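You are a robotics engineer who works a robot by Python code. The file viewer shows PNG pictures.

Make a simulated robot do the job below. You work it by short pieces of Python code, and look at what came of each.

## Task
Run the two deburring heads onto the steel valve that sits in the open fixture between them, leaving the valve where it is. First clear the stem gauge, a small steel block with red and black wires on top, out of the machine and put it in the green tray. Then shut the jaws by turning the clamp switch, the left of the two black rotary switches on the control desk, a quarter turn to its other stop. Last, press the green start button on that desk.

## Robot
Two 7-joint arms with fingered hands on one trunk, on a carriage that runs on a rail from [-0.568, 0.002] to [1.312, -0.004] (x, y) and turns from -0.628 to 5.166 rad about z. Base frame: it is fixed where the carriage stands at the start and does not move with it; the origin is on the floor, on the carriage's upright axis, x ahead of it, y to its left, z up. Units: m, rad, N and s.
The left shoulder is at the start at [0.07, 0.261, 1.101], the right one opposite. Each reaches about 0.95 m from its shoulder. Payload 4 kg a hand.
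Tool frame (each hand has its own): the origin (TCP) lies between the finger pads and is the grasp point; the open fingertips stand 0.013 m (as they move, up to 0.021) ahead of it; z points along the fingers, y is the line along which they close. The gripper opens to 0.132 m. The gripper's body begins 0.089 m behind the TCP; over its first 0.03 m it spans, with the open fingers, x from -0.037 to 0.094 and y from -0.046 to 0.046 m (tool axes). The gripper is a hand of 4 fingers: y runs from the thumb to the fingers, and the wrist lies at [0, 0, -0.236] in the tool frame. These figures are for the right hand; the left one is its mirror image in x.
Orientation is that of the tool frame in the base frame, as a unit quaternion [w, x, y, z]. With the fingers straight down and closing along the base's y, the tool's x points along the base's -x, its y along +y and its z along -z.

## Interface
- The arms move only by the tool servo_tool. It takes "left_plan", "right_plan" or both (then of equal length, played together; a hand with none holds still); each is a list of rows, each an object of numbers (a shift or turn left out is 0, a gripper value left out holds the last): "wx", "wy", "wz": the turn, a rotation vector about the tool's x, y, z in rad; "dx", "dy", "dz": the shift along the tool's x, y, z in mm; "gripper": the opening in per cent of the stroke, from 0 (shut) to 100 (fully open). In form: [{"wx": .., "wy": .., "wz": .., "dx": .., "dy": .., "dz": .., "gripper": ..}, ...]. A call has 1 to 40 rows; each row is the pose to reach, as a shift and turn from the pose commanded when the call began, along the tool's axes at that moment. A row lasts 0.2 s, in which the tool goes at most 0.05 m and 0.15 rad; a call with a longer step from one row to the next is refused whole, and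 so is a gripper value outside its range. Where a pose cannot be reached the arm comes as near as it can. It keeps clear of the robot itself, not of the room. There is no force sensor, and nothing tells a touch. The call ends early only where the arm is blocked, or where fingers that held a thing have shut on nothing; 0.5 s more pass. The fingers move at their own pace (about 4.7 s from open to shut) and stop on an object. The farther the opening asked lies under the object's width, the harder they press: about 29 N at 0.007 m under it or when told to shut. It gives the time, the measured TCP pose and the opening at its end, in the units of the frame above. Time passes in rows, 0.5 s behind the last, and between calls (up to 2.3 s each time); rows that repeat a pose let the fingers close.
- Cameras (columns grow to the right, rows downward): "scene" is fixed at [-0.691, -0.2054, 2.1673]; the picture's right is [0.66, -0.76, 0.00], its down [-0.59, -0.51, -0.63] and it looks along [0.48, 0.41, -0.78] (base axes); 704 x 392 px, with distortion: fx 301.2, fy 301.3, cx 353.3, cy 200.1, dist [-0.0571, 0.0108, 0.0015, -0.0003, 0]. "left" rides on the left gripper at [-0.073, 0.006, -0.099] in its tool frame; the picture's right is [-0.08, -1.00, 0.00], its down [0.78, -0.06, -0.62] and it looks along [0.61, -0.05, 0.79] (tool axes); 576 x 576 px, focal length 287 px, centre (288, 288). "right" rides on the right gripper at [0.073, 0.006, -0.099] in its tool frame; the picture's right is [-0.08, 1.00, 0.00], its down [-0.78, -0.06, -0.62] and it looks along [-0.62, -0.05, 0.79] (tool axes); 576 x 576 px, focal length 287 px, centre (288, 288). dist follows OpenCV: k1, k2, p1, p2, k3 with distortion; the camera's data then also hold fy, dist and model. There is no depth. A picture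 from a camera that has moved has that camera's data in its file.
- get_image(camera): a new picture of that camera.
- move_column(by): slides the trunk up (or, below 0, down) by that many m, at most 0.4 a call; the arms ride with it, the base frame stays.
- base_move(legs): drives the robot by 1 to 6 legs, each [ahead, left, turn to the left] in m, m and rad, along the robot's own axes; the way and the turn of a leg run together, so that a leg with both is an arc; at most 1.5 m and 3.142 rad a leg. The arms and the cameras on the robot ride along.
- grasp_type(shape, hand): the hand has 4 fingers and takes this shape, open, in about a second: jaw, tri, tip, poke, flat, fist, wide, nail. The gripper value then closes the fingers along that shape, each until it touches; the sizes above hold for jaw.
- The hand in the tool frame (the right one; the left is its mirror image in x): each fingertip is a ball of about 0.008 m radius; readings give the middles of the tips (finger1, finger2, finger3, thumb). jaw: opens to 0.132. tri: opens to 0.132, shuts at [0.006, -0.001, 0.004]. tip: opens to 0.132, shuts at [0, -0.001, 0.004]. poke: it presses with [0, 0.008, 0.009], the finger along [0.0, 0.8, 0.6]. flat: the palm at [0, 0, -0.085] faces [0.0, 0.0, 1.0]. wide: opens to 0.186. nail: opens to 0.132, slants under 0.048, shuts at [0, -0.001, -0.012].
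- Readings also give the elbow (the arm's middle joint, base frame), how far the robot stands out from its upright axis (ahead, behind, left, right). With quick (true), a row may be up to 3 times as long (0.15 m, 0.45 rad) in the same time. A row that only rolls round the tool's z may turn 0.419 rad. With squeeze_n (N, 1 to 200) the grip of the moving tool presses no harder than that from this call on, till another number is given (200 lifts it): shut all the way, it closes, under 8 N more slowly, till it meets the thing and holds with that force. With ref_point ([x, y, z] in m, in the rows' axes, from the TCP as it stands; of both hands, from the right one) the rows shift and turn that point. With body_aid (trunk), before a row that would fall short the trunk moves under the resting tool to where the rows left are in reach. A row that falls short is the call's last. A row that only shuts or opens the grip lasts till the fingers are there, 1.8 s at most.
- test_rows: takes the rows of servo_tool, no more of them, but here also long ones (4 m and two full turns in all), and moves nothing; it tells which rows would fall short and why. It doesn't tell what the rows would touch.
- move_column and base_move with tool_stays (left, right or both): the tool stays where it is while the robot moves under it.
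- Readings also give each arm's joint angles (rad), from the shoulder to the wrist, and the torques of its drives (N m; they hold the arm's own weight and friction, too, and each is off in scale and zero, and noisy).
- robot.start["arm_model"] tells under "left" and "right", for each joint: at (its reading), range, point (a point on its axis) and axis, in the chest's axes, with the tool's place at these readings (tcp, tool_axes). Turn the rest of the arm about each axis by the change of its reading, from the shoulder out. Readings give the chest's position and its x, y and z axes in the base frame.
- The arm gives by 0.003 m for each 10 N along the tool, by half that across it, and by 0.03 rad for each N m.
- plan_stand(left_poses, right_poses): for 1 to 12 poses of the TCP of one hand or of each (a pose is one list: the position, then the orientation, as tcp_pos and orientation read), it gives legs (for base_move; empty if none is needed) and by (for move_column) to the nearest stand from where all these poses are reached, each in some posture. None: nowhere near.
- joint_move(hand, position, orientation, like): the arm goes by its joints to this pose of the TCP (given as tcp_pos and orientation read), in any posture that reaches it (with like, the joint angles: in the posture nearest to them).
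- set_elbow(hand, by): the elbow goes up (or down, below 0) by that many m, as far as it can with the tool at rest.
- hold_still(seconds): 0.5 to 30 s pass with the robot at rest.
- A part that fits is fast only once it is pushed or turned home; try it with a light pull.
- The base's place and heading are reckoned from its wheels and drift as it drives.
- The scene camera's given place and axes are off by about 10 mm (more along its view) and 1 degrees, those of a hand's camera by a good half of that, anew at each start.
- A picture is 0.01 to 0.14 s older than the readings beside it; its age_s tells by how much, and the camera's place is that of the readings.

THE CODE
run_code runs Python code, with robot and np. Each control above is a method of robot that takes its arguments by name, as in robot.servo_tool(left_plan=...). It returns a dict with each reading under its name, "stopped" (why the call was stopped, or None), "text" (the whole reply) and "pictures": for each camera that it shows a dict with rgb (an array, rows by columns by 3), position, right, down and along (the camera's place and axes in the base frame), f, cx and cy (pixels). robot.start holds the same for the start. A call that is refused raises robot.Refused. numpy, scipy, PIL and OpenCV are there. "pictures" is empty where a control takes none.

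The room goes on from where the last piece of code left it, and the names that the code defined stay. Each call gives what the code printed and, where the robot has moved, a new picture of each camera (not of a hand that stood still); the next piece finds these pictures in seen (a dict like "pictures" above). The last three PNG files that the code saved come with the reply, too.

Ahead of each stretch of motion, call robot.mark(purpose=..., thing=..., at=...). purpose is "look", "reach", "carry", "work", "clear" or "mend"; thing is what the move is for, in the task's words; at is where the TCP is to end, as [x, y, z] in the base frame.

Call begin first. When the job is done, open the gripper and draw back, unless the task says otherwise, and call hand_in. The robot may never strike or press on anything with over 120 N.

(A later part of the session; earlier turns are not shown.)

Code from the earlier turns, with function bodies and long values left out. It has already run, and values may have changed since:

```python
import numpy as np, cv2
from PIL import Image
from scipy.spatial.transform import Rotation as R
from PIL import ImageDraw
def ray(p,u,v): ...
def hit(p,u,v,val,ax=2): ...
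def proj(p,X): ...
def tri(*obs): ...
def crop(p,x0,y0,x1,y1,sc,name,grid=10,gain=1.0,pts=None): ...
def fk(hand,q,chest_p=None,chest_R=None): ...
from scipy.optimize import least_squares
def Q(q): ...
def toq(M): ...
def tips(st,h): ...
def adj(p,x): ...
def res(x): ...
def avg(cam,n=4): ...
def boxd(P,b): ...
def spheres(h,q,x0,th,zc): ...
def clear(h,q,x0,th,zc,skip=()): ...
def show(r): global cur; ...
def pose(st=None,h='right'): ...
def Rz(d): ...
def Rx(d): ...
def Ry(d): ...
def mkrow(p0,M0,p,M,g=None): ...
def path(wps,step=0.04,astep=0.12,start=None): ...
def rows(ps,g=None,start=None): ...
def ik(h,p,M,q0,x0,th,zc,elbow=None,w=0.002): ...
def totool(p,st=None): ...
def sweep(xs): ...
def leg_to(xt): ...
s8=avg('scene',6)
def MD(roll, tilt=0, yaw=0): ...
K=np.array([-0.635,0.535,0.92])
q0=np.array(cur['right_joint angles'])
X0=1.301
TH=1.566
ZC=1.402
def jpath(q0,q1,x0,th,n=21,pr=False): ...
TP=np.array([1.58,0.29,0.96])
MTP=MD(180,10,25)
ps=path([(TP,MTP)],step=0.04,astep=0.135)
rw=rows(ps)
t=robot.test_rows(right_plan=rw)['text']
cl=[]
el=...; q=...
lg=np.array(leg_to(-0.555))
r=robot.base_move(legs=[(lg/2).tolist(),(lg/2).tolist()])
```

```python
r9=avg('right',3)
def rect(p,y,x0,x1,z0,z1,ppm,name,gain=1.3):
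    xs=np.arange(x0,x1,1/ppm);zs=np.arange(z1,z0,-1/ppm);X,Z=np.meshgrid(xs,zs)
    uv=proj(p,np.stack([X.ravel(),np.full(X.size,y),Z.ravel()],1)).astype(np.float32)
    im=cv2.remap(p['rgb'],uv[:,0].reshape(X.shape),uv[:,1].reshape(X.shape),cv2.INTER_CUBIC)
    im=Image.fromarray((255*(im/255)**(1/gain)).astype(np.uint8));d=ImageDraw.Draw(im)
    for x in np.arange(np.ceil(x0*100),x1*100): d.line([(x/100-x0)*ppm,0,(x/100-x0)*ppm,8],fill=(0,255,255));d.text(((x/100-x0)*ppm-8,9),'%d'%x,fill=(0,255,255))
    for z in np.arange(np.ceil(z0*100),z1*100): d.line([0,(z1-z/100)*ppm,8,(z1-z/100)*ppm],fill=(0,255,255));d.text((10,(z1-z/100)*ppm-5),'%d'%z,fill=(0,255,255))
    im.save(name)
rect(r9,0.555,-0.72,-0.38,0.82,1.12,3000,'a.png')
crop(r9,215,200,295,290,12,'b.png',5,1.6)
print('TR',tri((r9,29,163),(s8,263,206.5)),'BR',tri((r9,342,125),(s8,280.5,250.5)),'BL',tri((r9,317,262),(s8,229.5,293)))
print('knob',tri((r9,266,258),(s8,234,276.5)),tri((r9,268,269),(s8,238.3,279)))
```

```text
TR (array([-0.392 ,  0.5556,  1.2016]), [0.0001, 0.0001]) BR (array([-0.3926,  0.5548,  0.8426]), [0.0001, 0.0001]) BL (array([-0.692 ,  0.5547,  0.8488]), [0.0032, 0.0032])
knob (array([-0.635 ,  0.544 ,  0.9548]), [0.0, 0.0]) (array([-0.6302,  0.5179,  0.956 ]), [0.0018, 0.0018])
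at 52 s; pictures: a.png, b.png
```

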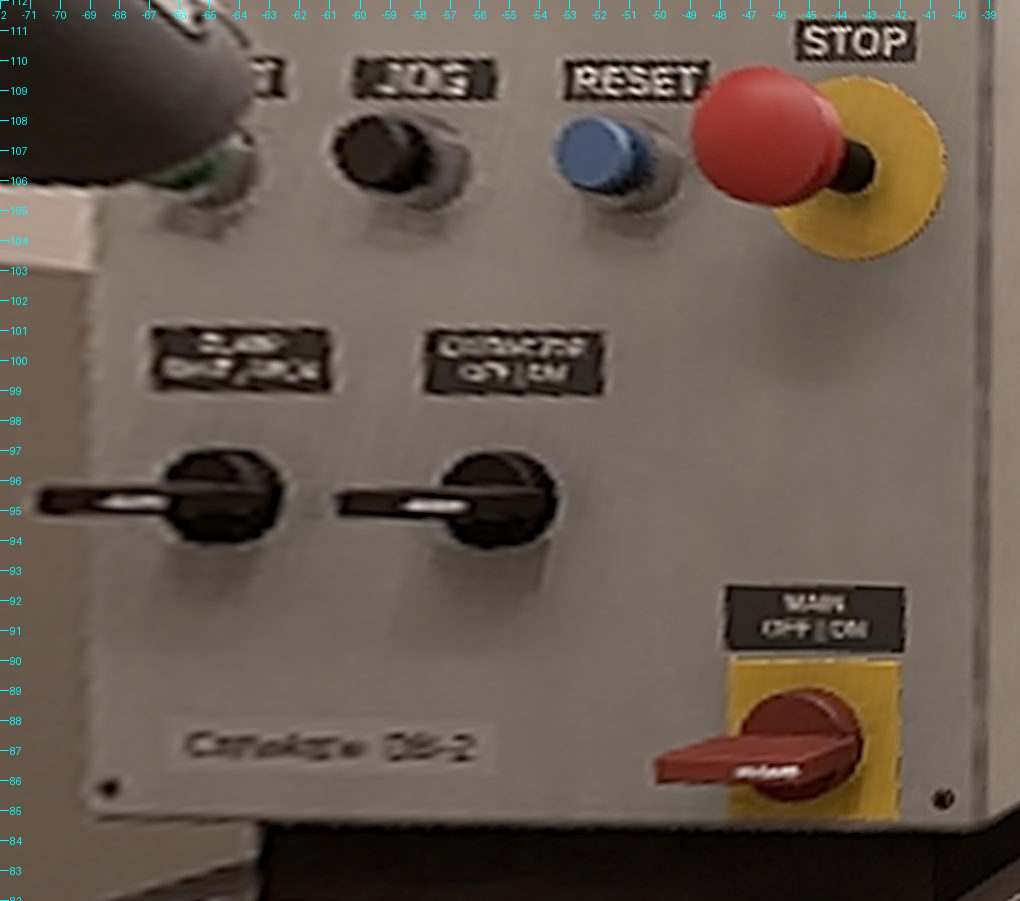

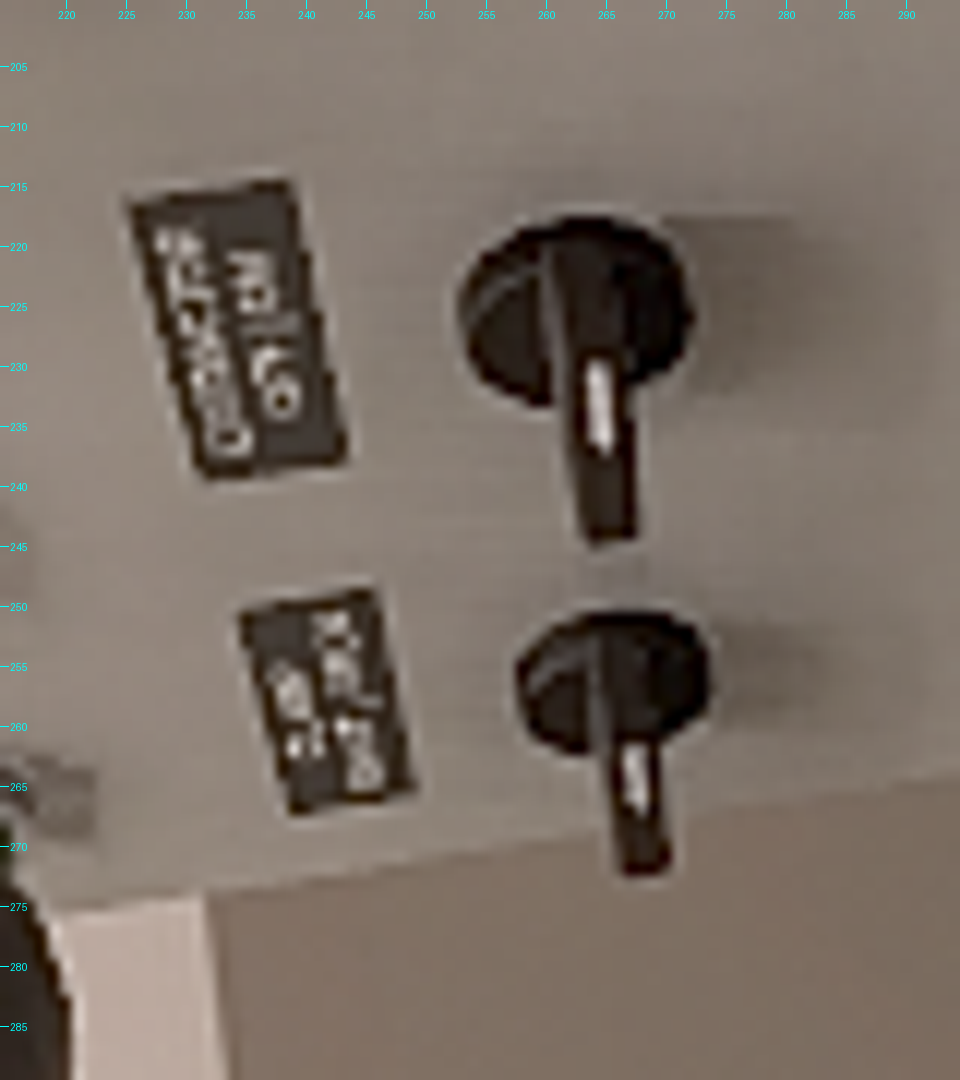

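```python
K=np.array([-0.640,0.529,0.954]);MK=MD(180);X0=-0.566;TH=1.563
ps=path([([-0.57,0.39,0.955],MD(180,2,5)),(K-[0,0.06,0],MK)],step=0.04);rw=rows(ps,g=24)
ext=rows([(K,MK)]+[(K,MD(180-a)) for a in(30,60,95)])
t=robot.test_rows(right_plan=rw+ext)['text'];print(t)
q=np.array(cur['right_joint angles']);cl=[]
for p,M in ps:
    q,e,el=ik('right',p,M,q,X0,TH,ZC);cl.append(clear('right',q,X0,TH,ZC))
print(q,el,cl)
if 'every row' in t and min(cl)[0]>0.035:
    r=robot.servo_tool(right_plan=rw);show(r);print(r['right_fingertips'])
```

```text
every row is in reach
right fingertips at the last pose, as now bent (base frame): [[-0.602, 0.534, 0.98], [-0.6, 0.534, 0.957], [-0.598, 0.534, 0.934], [-0.678, 0.532, 0.95]]
[ 0.3943  0.027  -1.7085  1.1986 -1.162  -1.5325 -1.1507] [-0.3243  0.2076  1.0557] [(0.156, 'Lcur', 'hand'), (0.168, 'Lcur', 'hand'), (0.181, 'ctrl', 'hand'), (0.17, 'ctrl', 'hand'), (0.158, 'ctrl', 'hand'), (0.143, 'ctrl', 'hand'), (0.126, 'ctrl', 'hand'), (0.109, 'ctrl', 'hand'), (0.089, 'ctrl', 'hand'), (0.062, 'ctrl', 'hand'), (0.047, 'ctrl', 'hand'), (0.042, 'ctrl', 'hand')]
stopped None
time 55.2
right_tcp_pos [-0.6383, 0.4699, 0.9532]
right_orientation [0.708, -0.706, -0.002, 0.0]
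right_width 0.0324
right_joint angles [0.386, 0.033, -1.696, 1.211, -1.178, -1.527, -1.162]
right_joint torques [11.27, -11.73, 4.44, 7.79, -0.98, -0.2, 0.15]
right_elbow [-0.3205, 0.204, 1.0536]
left_tcp_pos [-0.8757, 0.2701, 1.5797]
left_elbow [-1.078, 0.0448, 1.6733]
robot x, y, heading [-0.5628, 0.0013, 1.563]
chest position [-0.565, 0.0024, 1.3999]
[[0.0239, 0.0232, 0.0054], [0.0004, 0.024, 0.0045], [-0.0233, 0.0244, 0.005], [0.0001, -0.0249, 0.0032]]
at 55 s; pictures: scene, right
```

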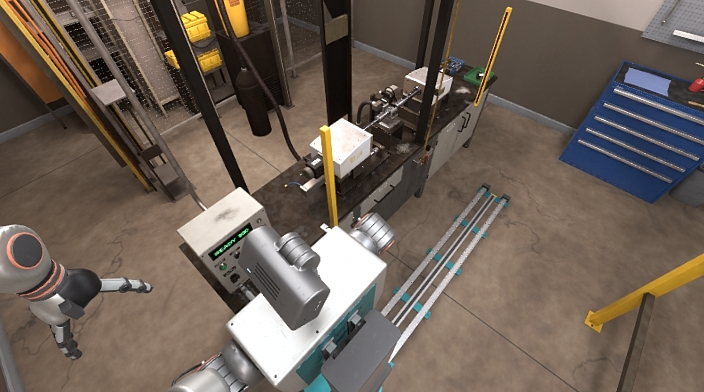

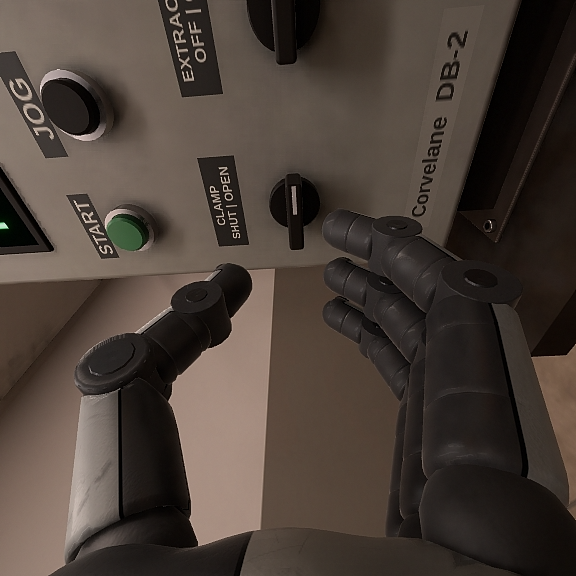

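```python
r10=avg('right',3)
crop(r10,255,160,335,260,10,'a.png',5,1.8)
crop(r10,90,190,170,265,10,'b.png',5,1.4)
rect(r10,0.555,-0.72,-0.52,0.84,1.12,3500,'c.png',1.6)
print('label corners',tri((r10,197,158),(r9,234,250.5)),tri((r10,234,155),(r9,245.7,248.6)),tri((r10,249,245),(r9,249.5,265.7)))
print('mark ends',tri((r10,293.5,186),(r9,267.2,261.5)),tri((r10,295,214),(r9,267.9,267.3)),'far end',tri((r10,296.5,249),(r9,268.3,272.5)))
print('jog',tri((r10,65,108),(r9,198,250)))
crop(r9,170,200,230,280,10,'d.png',5,1.6)
```

```text
label corners (array([-0.6052,  0.5525,  1.0077]), [0.0029, 0.0029]) (array([-0.605 ,  0.5522,  0.9859]), [0.0033, 0.0033]) (array([-0.6666,  0.5542,  0.9866]), [0.0028, 0.0028])
mark ends (array([-0.6156,  0.5233,  0.9516]), [0.0029, 0.0029]) (array([-0.6296,  0.5196,  0.9518]), [0.003, 0.003]) far end (array([-0.6534,  0.5226,  0.9521]), [0.0029, 0.0029])
jog (array([-0.5745,  0.5432,  1.0653]), [0.0025, 0.0025])
at 55 s; pictures: b.png, c.png, d.png
```

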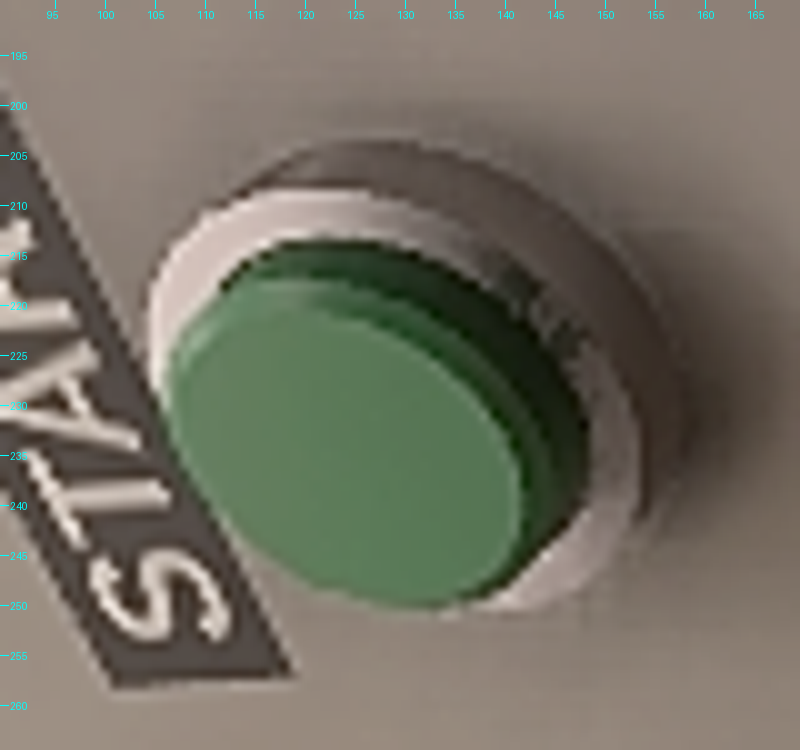

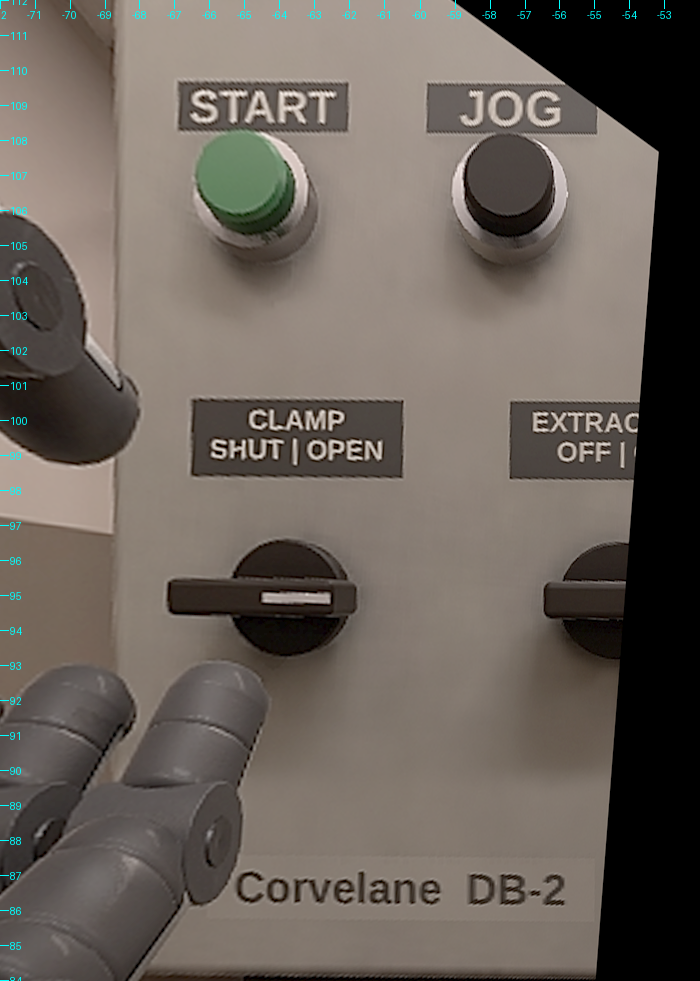

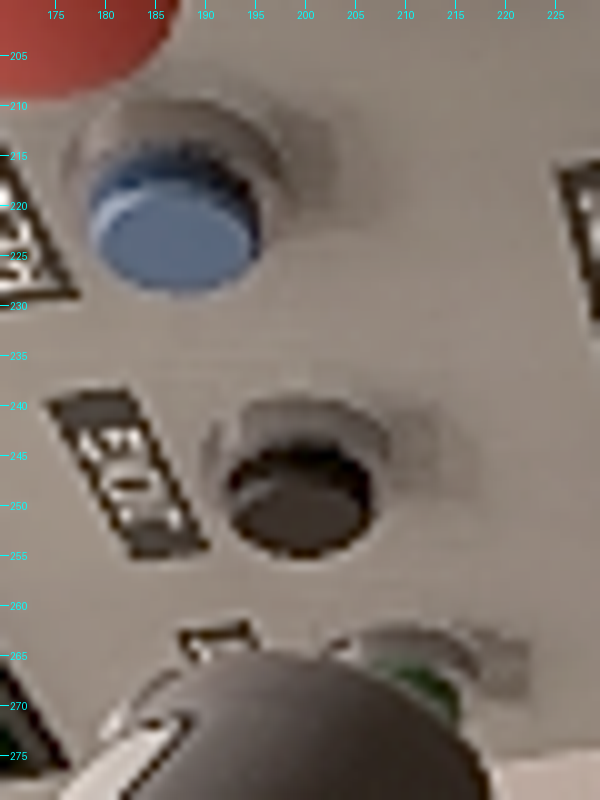

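```python
K=np.array([-0.634,0.527,0.949])
r=robot.servo_tool(right_plan=rows(path([(K-[0,0.025,0],MK),(K,MK)],step=0.02),g=18));show(r);print(r['right_fingertips'])
r11=avg('right',2)
crop(r11,200,180,380,360,5.5,'a.png',10,1.9,tips(cur,'right'))
```

```text
stopped None
time 56.4
right_tcp_pos [-0.6337, 0.5259, 0.9486]
right_orientation [-0.706, 0.708, -0.001, -0.002]
right_width 0.0235
right_joint angles [0.459, 0.014, -1.67, 1.112, -1.121, -1.438, -1.096]
right_joint torques [13.7, -9.98, 5.79, 7.78, -0.79, -0.27, 0.09]
right_elbow [-0.3274, 0.2327, 1.0657]
left_tcp_pos [-0.8755, 0.27, 1.5797]
left_elbow [-1.0792, 0.0463, 1.6749]
robot x, y, heading [-0.5628, 0.0013, 1.563]
chest position [-0.5649, 0.0023, 1.4004]
[[0.0233, 0.019, 0.0053], [-0.0004, 0.0189, 0.0058], [-0.0227, 0.0191, 0.0052], [0.0003, -0.0197, 0.0029]]
at 56 s; pictures: scene, right, a.png
```

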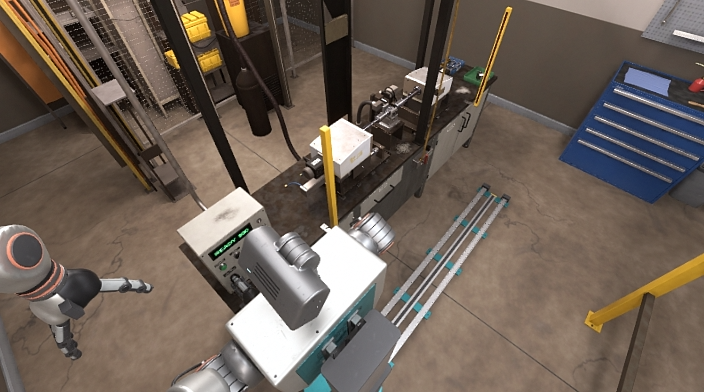

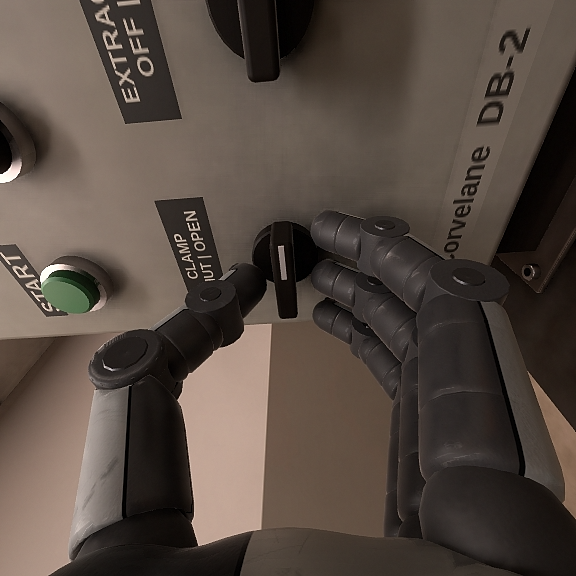

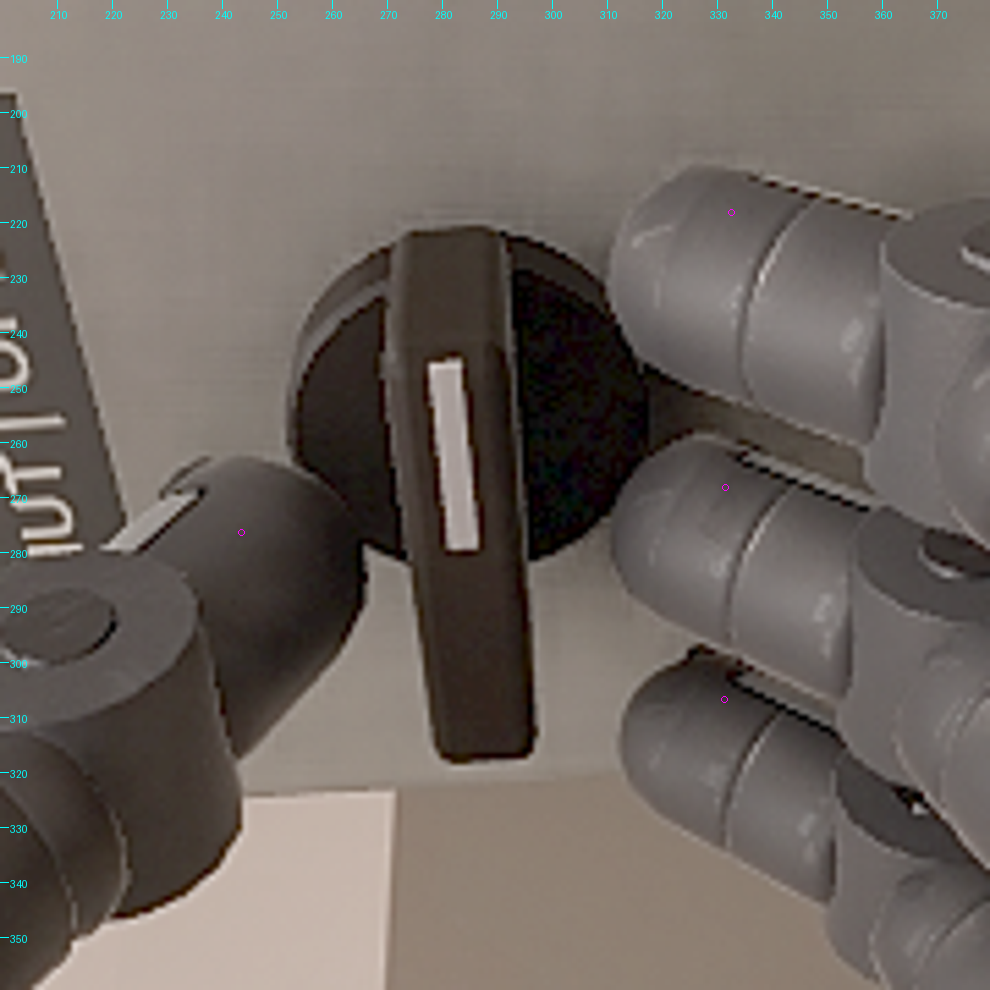

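```python
def adjh(p,x):
    B=np.stack([p['right'],p['down'],p['along']],1);B2=B@R.from_rotvec(x[:3]).as_matrix();q=dict(p)
    q['right'],q['down'],q['along']=B2.T;q['position']=p['position']+B@x[3:6];return q
def sub(p,u,v,w=3):
    g=cv2.cvtColor(p['rgb'],cv2.COLOR_RGB2GRAY);c=np.array([[[u,v]]],np.float32)
    cv2.cornerSubPix(g,c,(w,w),(-1,-1),(3,30,0.01));c=c[0,0]
    return (p,float(c[0]),float(c[1])) if np.hypot(c[0]-u,c[1]-v)<2.5 else (p,u,v)
tracks=[[sub(r9,234,250.5),sub(r10,197,158),sub(r11,154,200)],[sub(r9,245.7,248.6),sub(r10,234,155),sub(r11,203,196.5)],[sub(r9,249.5,265.7),sub(r10,249,245)],[sub(r9,238.5,267.5),sub(r10,218,246)],
 [sub(r9,231,239.5),sub(r10,182,97),sub(r11,123,123.5)],[sub(r9,243.7,238),sub(r10,223.5,94),sub(r11,182,119)],[sub(r10,119,257.3),sub(r11,68,316)],[sub(r10,100.7,258.3),sub(r11,45,317)],[sub(r10,87,193.5),sub(r11,16,243)],
 [sub(r9,190.5,254.4),sub(r10,67,156.5)],[sub(r9,182.7,255.5),sub(r10,44,158)],[(r10,489.5,226),(r11,530.5,271)]]
tp=tips(cur,'right');tuv=[(330.5,228),(329,276),(329,315),(245,283)]
def resid(x):
    e=[x[:3]/0.01,x[3:6]/0.005]
    for tk in tracks:
        ob=[(adjh(p,x),u,v) for p,u,v in tk];X,_=tri(*ob)
        for p,u,v in ob:e.append((proj(p,X)-[u,v])/0.7)
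    e.append((proj(adjh(r11,x),tp)-tuv).ravel()/2.5)
    return np.concatenate(e)
o=least_squares(resid,np.zeros(6));HX=o.x;print(HX,np.abs(o.fun).max(),o.fun[-8:])
def trih(*ob): return tri(*[(adjh(p,HX),u,v) for p,u,v in ob])
for tk in tracks:print(trih(*tk))
print('mark',trih((r10,293.5,186),(r9,267.2,261.5),(r11,280.3,245)),trih((r10,295,214),(r9,267.9,267.3),(r11,283.7,279.5)),'far end',trih((r10,296.5,249),(r9,268.3,272.5),(r11,288,318)))
print('green',trih((r10,124,235),(r11,65,295)))
crop(r11,25,240,125,330,9,'b.png',5,1.4)
```

```text
[-0.0023  0.0198 -0.0282 -0.0018 -0.0037  0.0004] 2.819832977909318 [ 1.0343  0.0862  0.3896  0.3973 -0.2026 -0.0592 -1.3606 -0.1038]
(array([-0.6018,  0.5458,  1.0028]), [0.0006, 0.0002, 0.0004])
(array([-0.602 ,  0.5488,  0.9832]), [0.0011, 0.0008, 0.0003])
(array([-0.6596,  0.5481,  0.9819]), [0.0009, 0.0009])
(array([-0.6585,  0.5455,  1.001 ]), [0.0001, 0.0001])
(array([-0.5735,  0.5495,  1.0042]), [0.0009, 0.0002, 0.0007])
(array([-0.573 ,  0.5489,  0.9832]), [0.0004, 0.0001, 0.0005])
(array([-0.6656,  0.5483,  1.0748]), [0.0003, 0.0003])
(array([-0.6666,  0.5483,  1.088 ]), [0.0002, 0.0002])
(array([-0.62  ,  0.5487,  1.0763]), [0.0002, 0.0002])
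(array([-0.5987,  0.5509,  1.0771]), [0.0009, 0.0009])
(array([-0.5995,  0.5492,  1.0917]), [0.001, 0.001])
(array([-0.6635,  0.5699,  0.805 ]), [0.0004, 0.0004])
mark (array([-0.6108,  0.5201,  0.9486]), [0.0003, 0.0013, 0.0011]) (array([-0.6237,  0.516 ,  0.9483]), [0.0006, 0.0011, 0.0011]) far end (array([-0.6461,  0.5182,  0.9479]), [0.0006, 0.0011, 0.0011])
green (array([-0.643 ,  0.5371,  1.057 ]), [0.0004, 0.0004])
at 56 s; pictures: b.png
```

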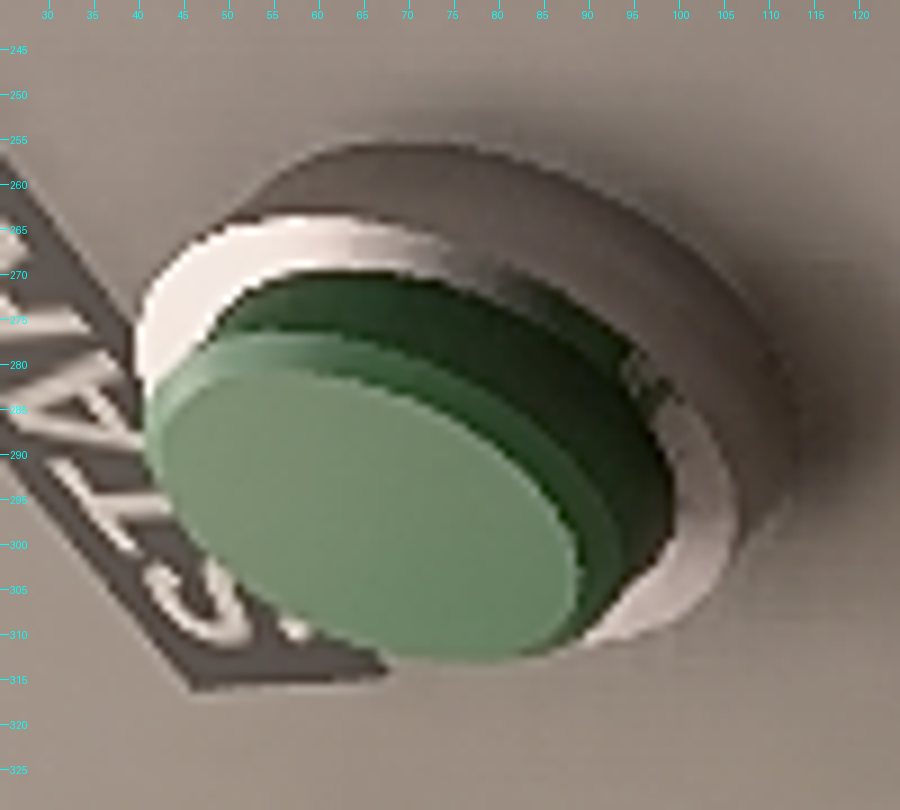

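```python
c11=adjh(r11,HX)
print('hub',hit(c11,285.3,256,0.542,1),'bar',(hit(c11,281,241,0.5205,1)+hit(c11,288,318,0.5205,1))/2)
robot.mark(purpose='work',thing='clamp switch',at=[-0.630,0.526,0.949])
r=robot.servo_tool(right_plan=[dict(dx=3.5,gripper=14),dict(dx=3.5,gripper=0)],squeeze_n=20);show(r);print(r['right_fingertips'])
r12=r['pictures'].get('right')
if 0.004<r['right_width']<0.012:
    r=robot.servo_tool(right_plan=[dict(wz=-a) for a in(0.06,0.16,0.28)],ref_point=[0,-0.001,0]);show(r);print(r['right_fingertips'])
```

```text
hub [-0.6289  0.542   0.9491] bar [-0.6283  0.5205  0.9491]
stopped None
time 58.5
right_tcp_pos [-0.6294, 0.5259, 0.9486]
right_orientation [-0.706, 0.708, -0.002, -0.002]
right_width 0.0052
right_joint angles [0.459, 0.026, -1.669, 1.122, -1.122, -1.438, -1.098]
right_joint torques [13.33, -11.57, 5.43, 7.72, -1.01, -0.22, 0.11]
right_elbow [-0.3263, 0.2316, 1.0641]
left_tcp_pos [-0.8755, 0.2701, 1.5797]
left_elbow [-1.0792, 0.0463, 1.6749]
robot x, y, heading [-0.5628, 0.0013, 1.563]
chest position [-0.5648, 0.0023, 1.4004]
[[0.0235, 0.007, 0.0052], [-0.0002, 0.0091, 0.0052], [-0.0227, 0.0094, 0.0054], [-0.0009, -0.0134, 0.0028]]
stopped None
time 59.6
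right_tcp_pos [-0.6296, 0.5258, 0.9483]
right_orientation [-0.7, 0.701, 0.096, 0.099]
right_width 0.0048
right_joint angles [0.471, 0.026, -1.689, 1.126, -1.103, -1.454, -1.374]
right_joint torques [12.64, -11.81, 4.0, 7.86, -0.82, 0.23, 0.1]
right_elbow [-0.3218, 0.2366, 1.0654]
left_tcp_pos [-0.8747, 0.2698, 1.5797]
left_elbow [-1.0792, 0.0463, 1.6749]
robot x, y, heading [-0.5627, 0.0013, 1.563]
chest position [-0.564, 0.0027, 1.3994]
[[0.0228, 0.0057, 0.0037], [-0.0003, 0.0096, 0.0049], [-0.0229, 0.006, 0.0033], [0.0001, -0.0123, 0.0028]]
at 60 s; pictures: scene, right
```

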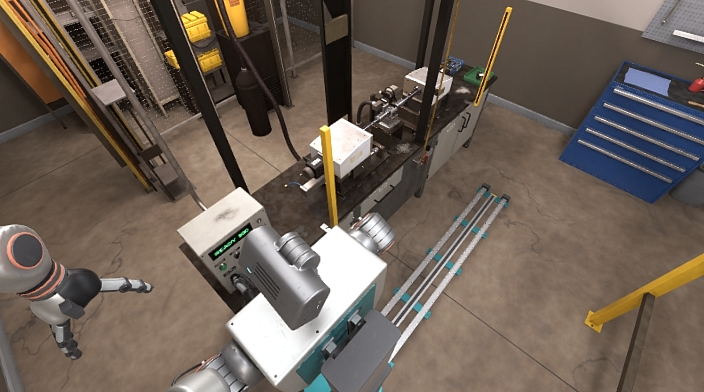

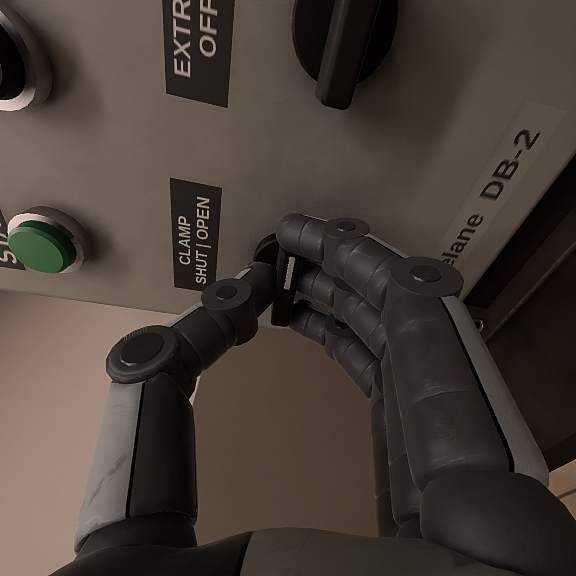

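```python
r13=avg('right',3);c13=adjh(r13,HX)
crop(c13,230,195,370,355,6.5,'a.png',10,2.0,tips(cur,'right'))
if r12 is not None: crop(r12,230,195,370,355,6.5,'b.png',10,2.0)
rect(c13,0.5205,-0.67,-0.53,0.91,0.99,7000,'c.png',2.0)
```

```text
at 60 s; pictures: a.png, c.png
```

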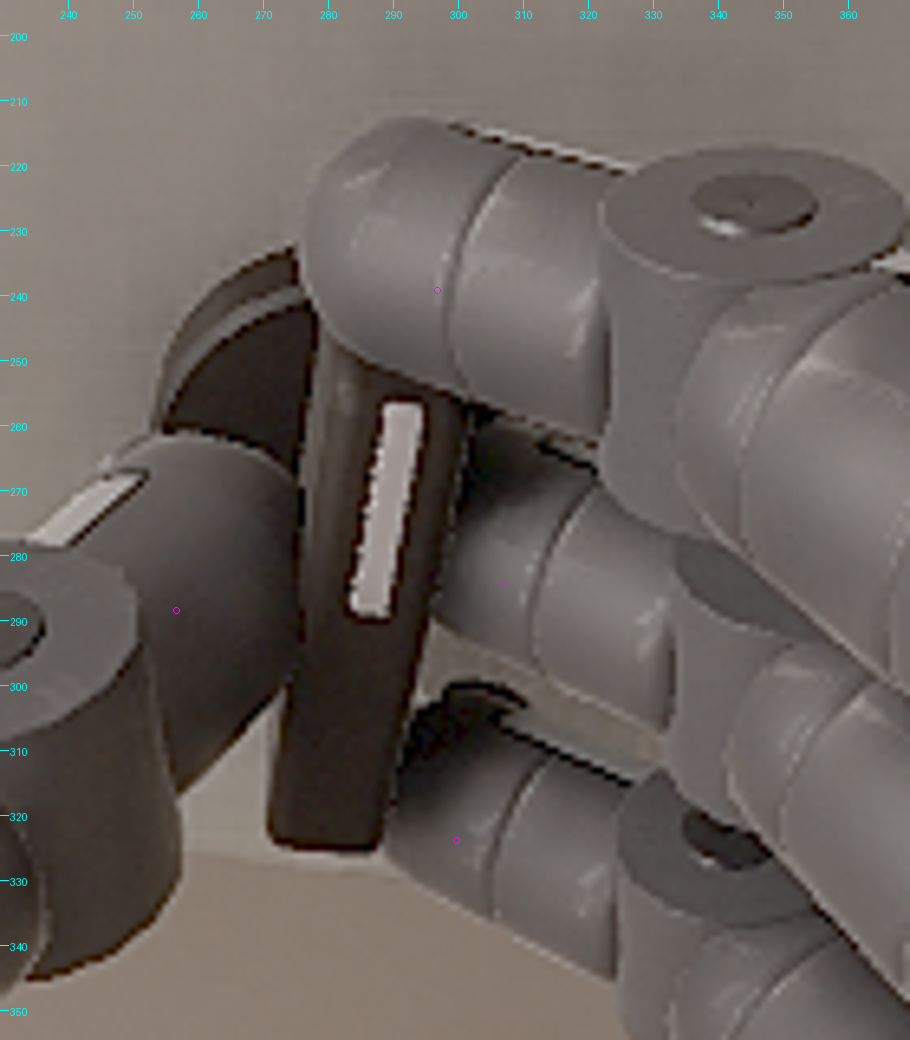

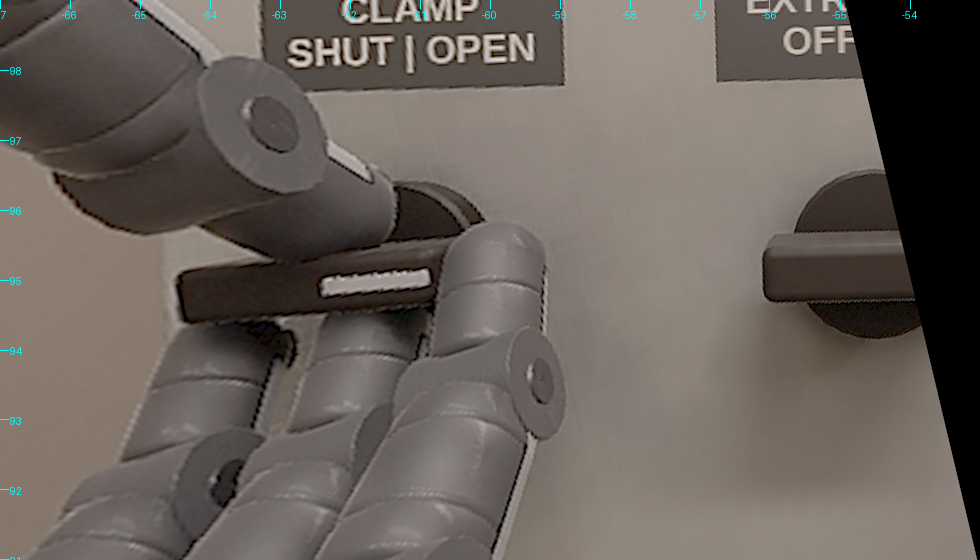

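```python
A=np.array([-0.631,0.526,0.9492]);off=np.array([0.0105,-0.0012,0])
def kp(deg): M=MD(180-deg); return (A-M@off,M)
robot.mark(purpose='mend',thing='clamp switch',at=kp(5)[0].tolist())
ps=path([kp(5)],step=0.008,astep=0.12)
r=robot.servo_tool(right_plan=[dict(gripper=15)]+rows(ps,g=15)+rows(ps[-1:],g=0),squeeze_n=25);show(r);print(r['right_fingertips'])
r14=avg('right',2);c14=adjh(r14,HX)
crop(r14,230,180,370,340,6.5,'a.png',10,2.0)
rect(c14,0.5205,-0.67,-0.53,0.91,0.99,7000,'c.png',2.0)
```

```text
stopped None
time 63.3
right_tcp_pos [-0.6418, 0.5267, 0.9475]
right_orientation [-0.705, 0.708, 0.029, 0.032]
right_width 0.0051
right_joint angles [0.457, -0.009, -1.667, 1.082, -1.121, -1.435, -1.185]
right_joint torques [12.53, -10.67, 4.9, 7.67, -1.02, -0.29, 0.06]
right_elbow [-0.3358, 0.2333, 1.063]
left_tcp_pos [-0.8752, 0.2699, 1.5796]
left_elbow [-1.0792, 0.0463, 1.6749]
robot x, y, heading [-0.5628, 0.0013, 1.563]
chest position [-0.5644, 0.0029, 1.3993]
[[0.0234, 0.0085, 0.0045], [-0.0006, 0.0095, 0.0058], [-0.0225, -0.0035, -0.0004], [0.0, -0.0112, 0.0018]]
at 63 s; pictures: scene, right, a.png, c.png
```

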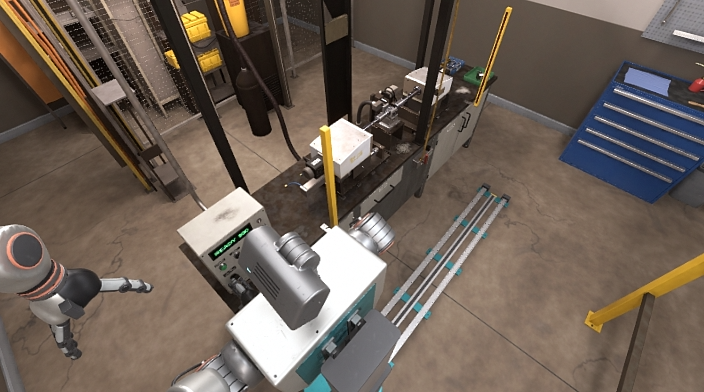

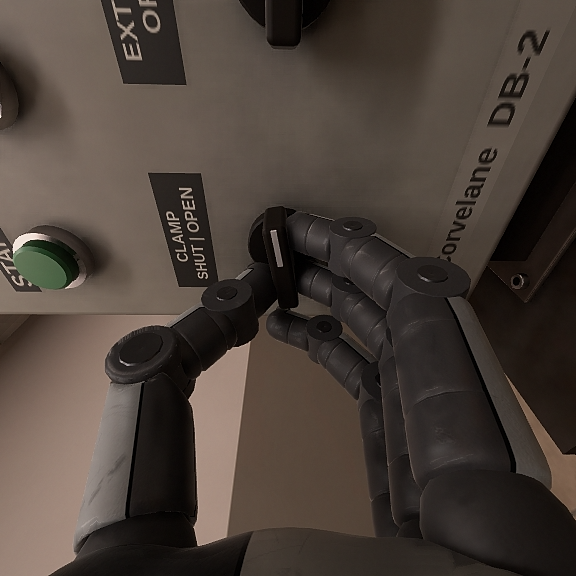

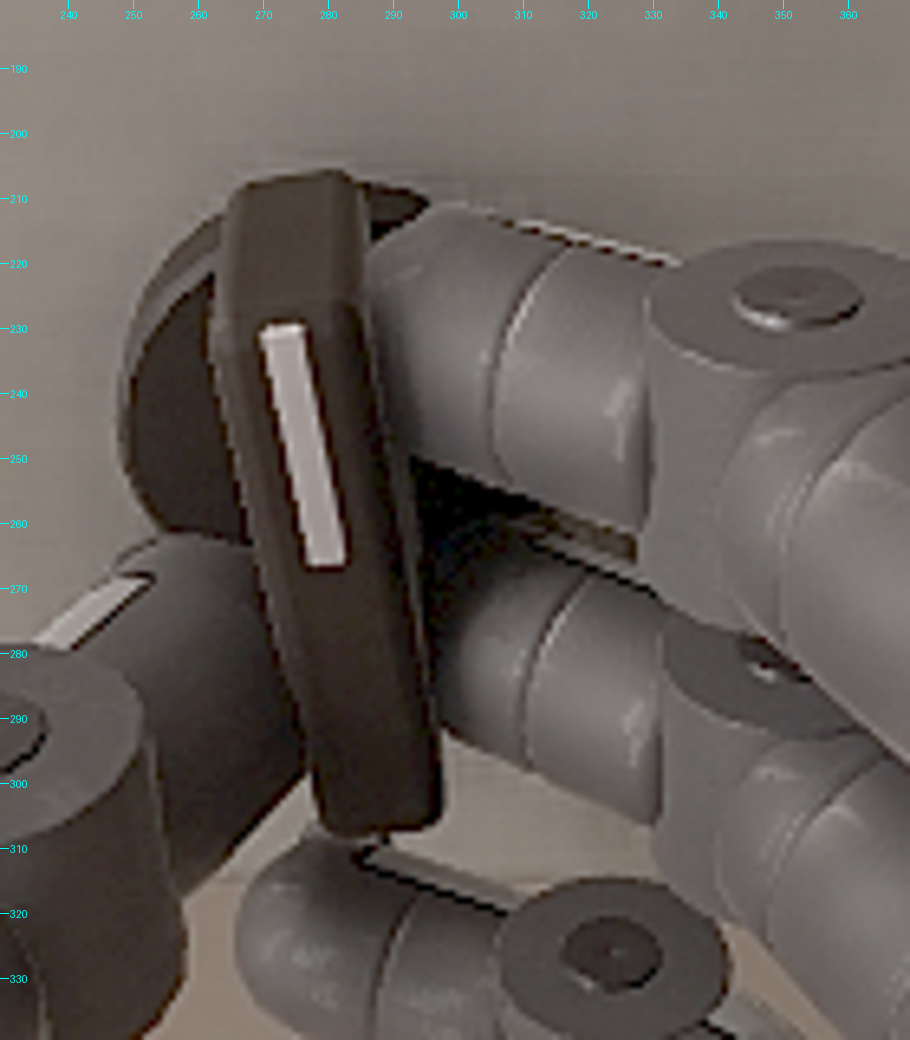

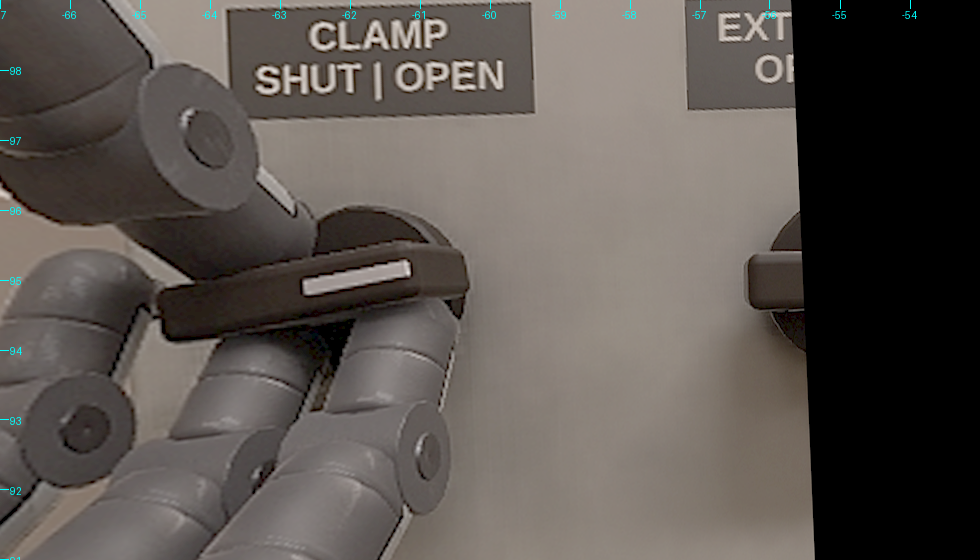

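```python
robot.mark(purpose='work',thing='clamp switch',at=kp(88)[0].tolist())
s_before=avg('scene',4)
r=robot.servo_tool(right_plan=[dict(wz=-float(np.radians(a))) for a in(4,12,22,32,42,52,62,71,78,83)],ref_point=[0.0115,-0.0012,0]);show(r);print(r['right_fingertips'])
r15=avg('right',2);c15=adjh(r15,HX)
rect(c15,0.5205,-0.69,-0.53,0.90,1.04,6000,'c.png',2.0)
s_after=avg('scene',4)
crop(s_before,365,85,415,130,12,'a.png',10,1.2);crop(s_after,365,85,415,130,12,'b.png',10,1.2)
```

```text
Traceback (most recent call last):
  File "code44", line 4, in <module>
    r=robot.servo_tool(right_plan=[dict(wz=-float(np.radians(a))) for a in(4,12,22,32,42,52,62,71,78,83)],ref_point=[0.0115,-0.0012,0]);show(r);print(r['right_fingertips'])
Refused: row 3 steps farther than a row can; nothing moved
at 63 s; pictures: scene
```

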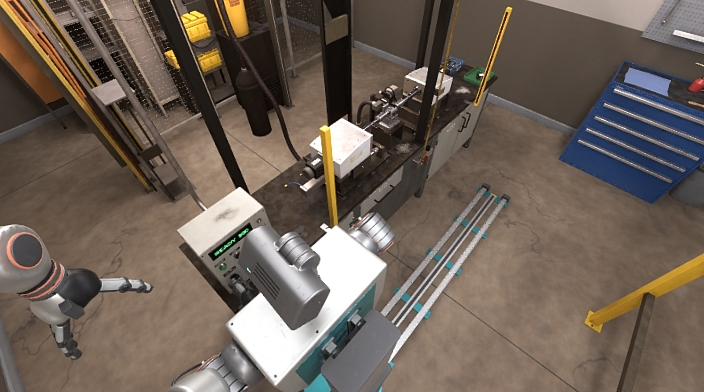

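```python
r=robot.servo_tool(right_plan=[dict(wz=-float(np.radians(a))) for a in(4,11,19,27,35,43,51,59,67,74,80,83)],ref_point=[0.0115,-0.0012,0]);show(r);print(r['right_fingertips'])
r15=avg('right',2);c15=adjh(r15,HX)
rect(c15,0.5205,-0.69,-0.53,0.90,1.04,6000,'c.png',2.0)
s_after=avg('scene',4)
crop(s_before,365,85,415,130,12,'a.png',10,1.2);crop(s_after,365,85,415,130,12,'b.png',10,1.2)
```

```text
stopped None
time 66.0
right_tcp_pos [-0.6305, 0.5267, 0.9393]
right_orientation [0.51, -0.509, -0.49, -0.49]
right_width 0.0039
right_joint angles [0.55, 0.007, -1.843, 1.098, -0.97, -1.527, -2.557]
right_joint torques [11.64, -5.64, 4.26, 5.08, -0.01, -0.49, -0.07]
right_elbow [-0.3311, 0.2592, 1.0762]
left_tcp_pos [-0.876, 0.2696, 1.5804]
left_elbow [-1.076, 0.0435, 1.6734]
robot x, y, heading [-0.5628, 0.0013, 1.563]
chest position [-0.5657, 0.0022, 1.3995]
[[0.0234, 0.0085, 0.0045], [-0.0006, 0.0095, 0.0058], [-0.0225, -0.0035, -0.0004], [0.0001, -0.0119, 0.003]]
at 66 s; pictures: scene, right, c.png, a.png, b.png
```

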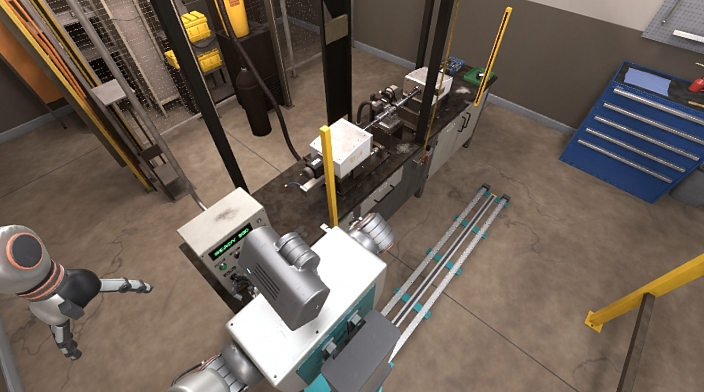

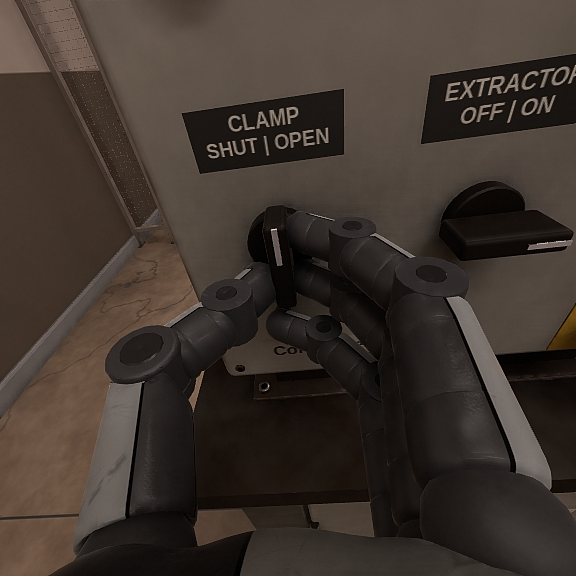

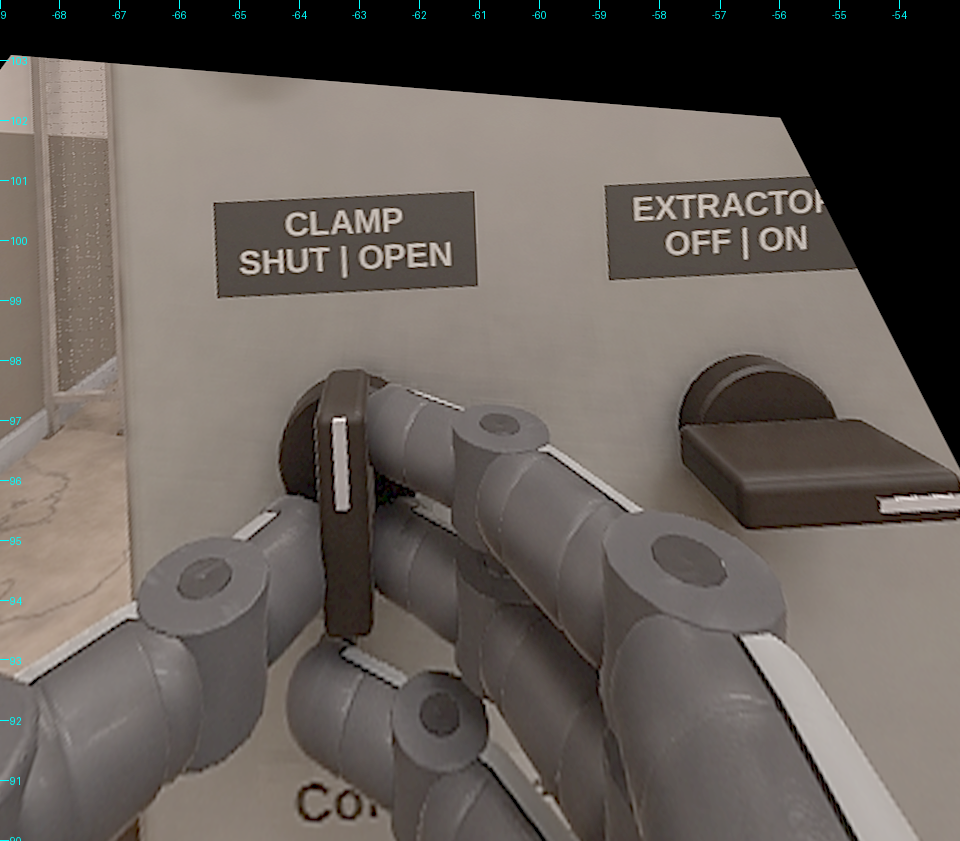

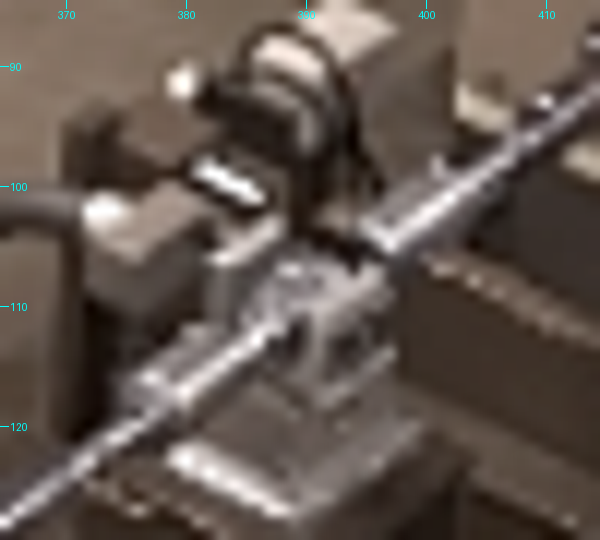

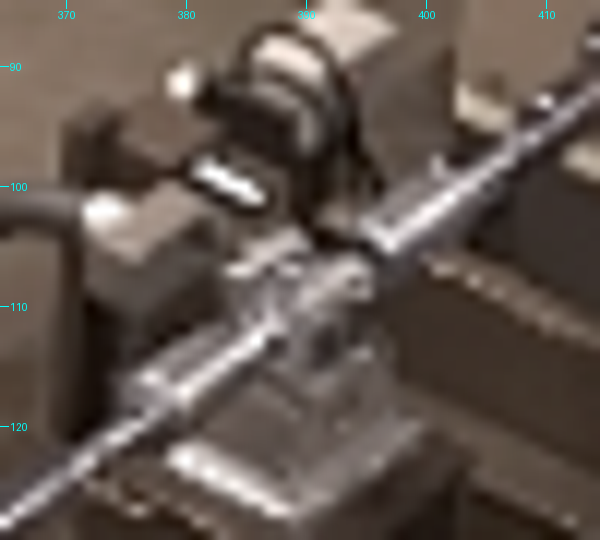

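```python
p0,M0=pose()
robot.mark(purpose='clear',thing='clamp switch',at=[-0.64,0.47,1.0])
MB=MD(90,0,10)
ps=path([(p0+[0,-0.03,0],M0),([-0.64,0.47,1.0],MD(90,0,6))],step=0.025)
r=robot.servo_tool(right_plan=[dict(gripper=20)]+rows(ps,g=20));show(r);print(r['right_fingertips'])
r16=avg('right',2);c16=adjh(r16,HX)
rect(c16,0.5205,-0.69,-0.53,0.90,1.08,5000,'c.png',2.0)
```

```text
stopped None
time 68.6
right_tcp_pos [-0.64, 0.47, 1.0005]
right_orientation [-0.523, 0.474, 0.528, 0.473]
right_width 0.0267
right_joint angles [0.56, 0.106, -1.868, 1.454, -1.019, -1.595, -2.8]
right_joint torques [12.87, -9.46, 6.91, 7.33, -1.01, -0.21, 0.15]
right_elbow [-0.2921, 0.2642, 1.0753]
left_tcp_pos [-0.8746, 0.2698, 1.5801]
left_elbow [-1.076, 0.0435, 1.6734]
robot x, y, heading [-0.5628, 0.0013, 1.563]
chest position [-0.5652, 0.0019, 1.3995]
[[0.0231, 0.0211, 0.005], [0.0, 0.0212, 0.0063], [-0.0228, 0.0217, 0.0045], [-0.0002, -0.0229, 0.0025]]
at 69 s; pictures: scene, right, c.png
```

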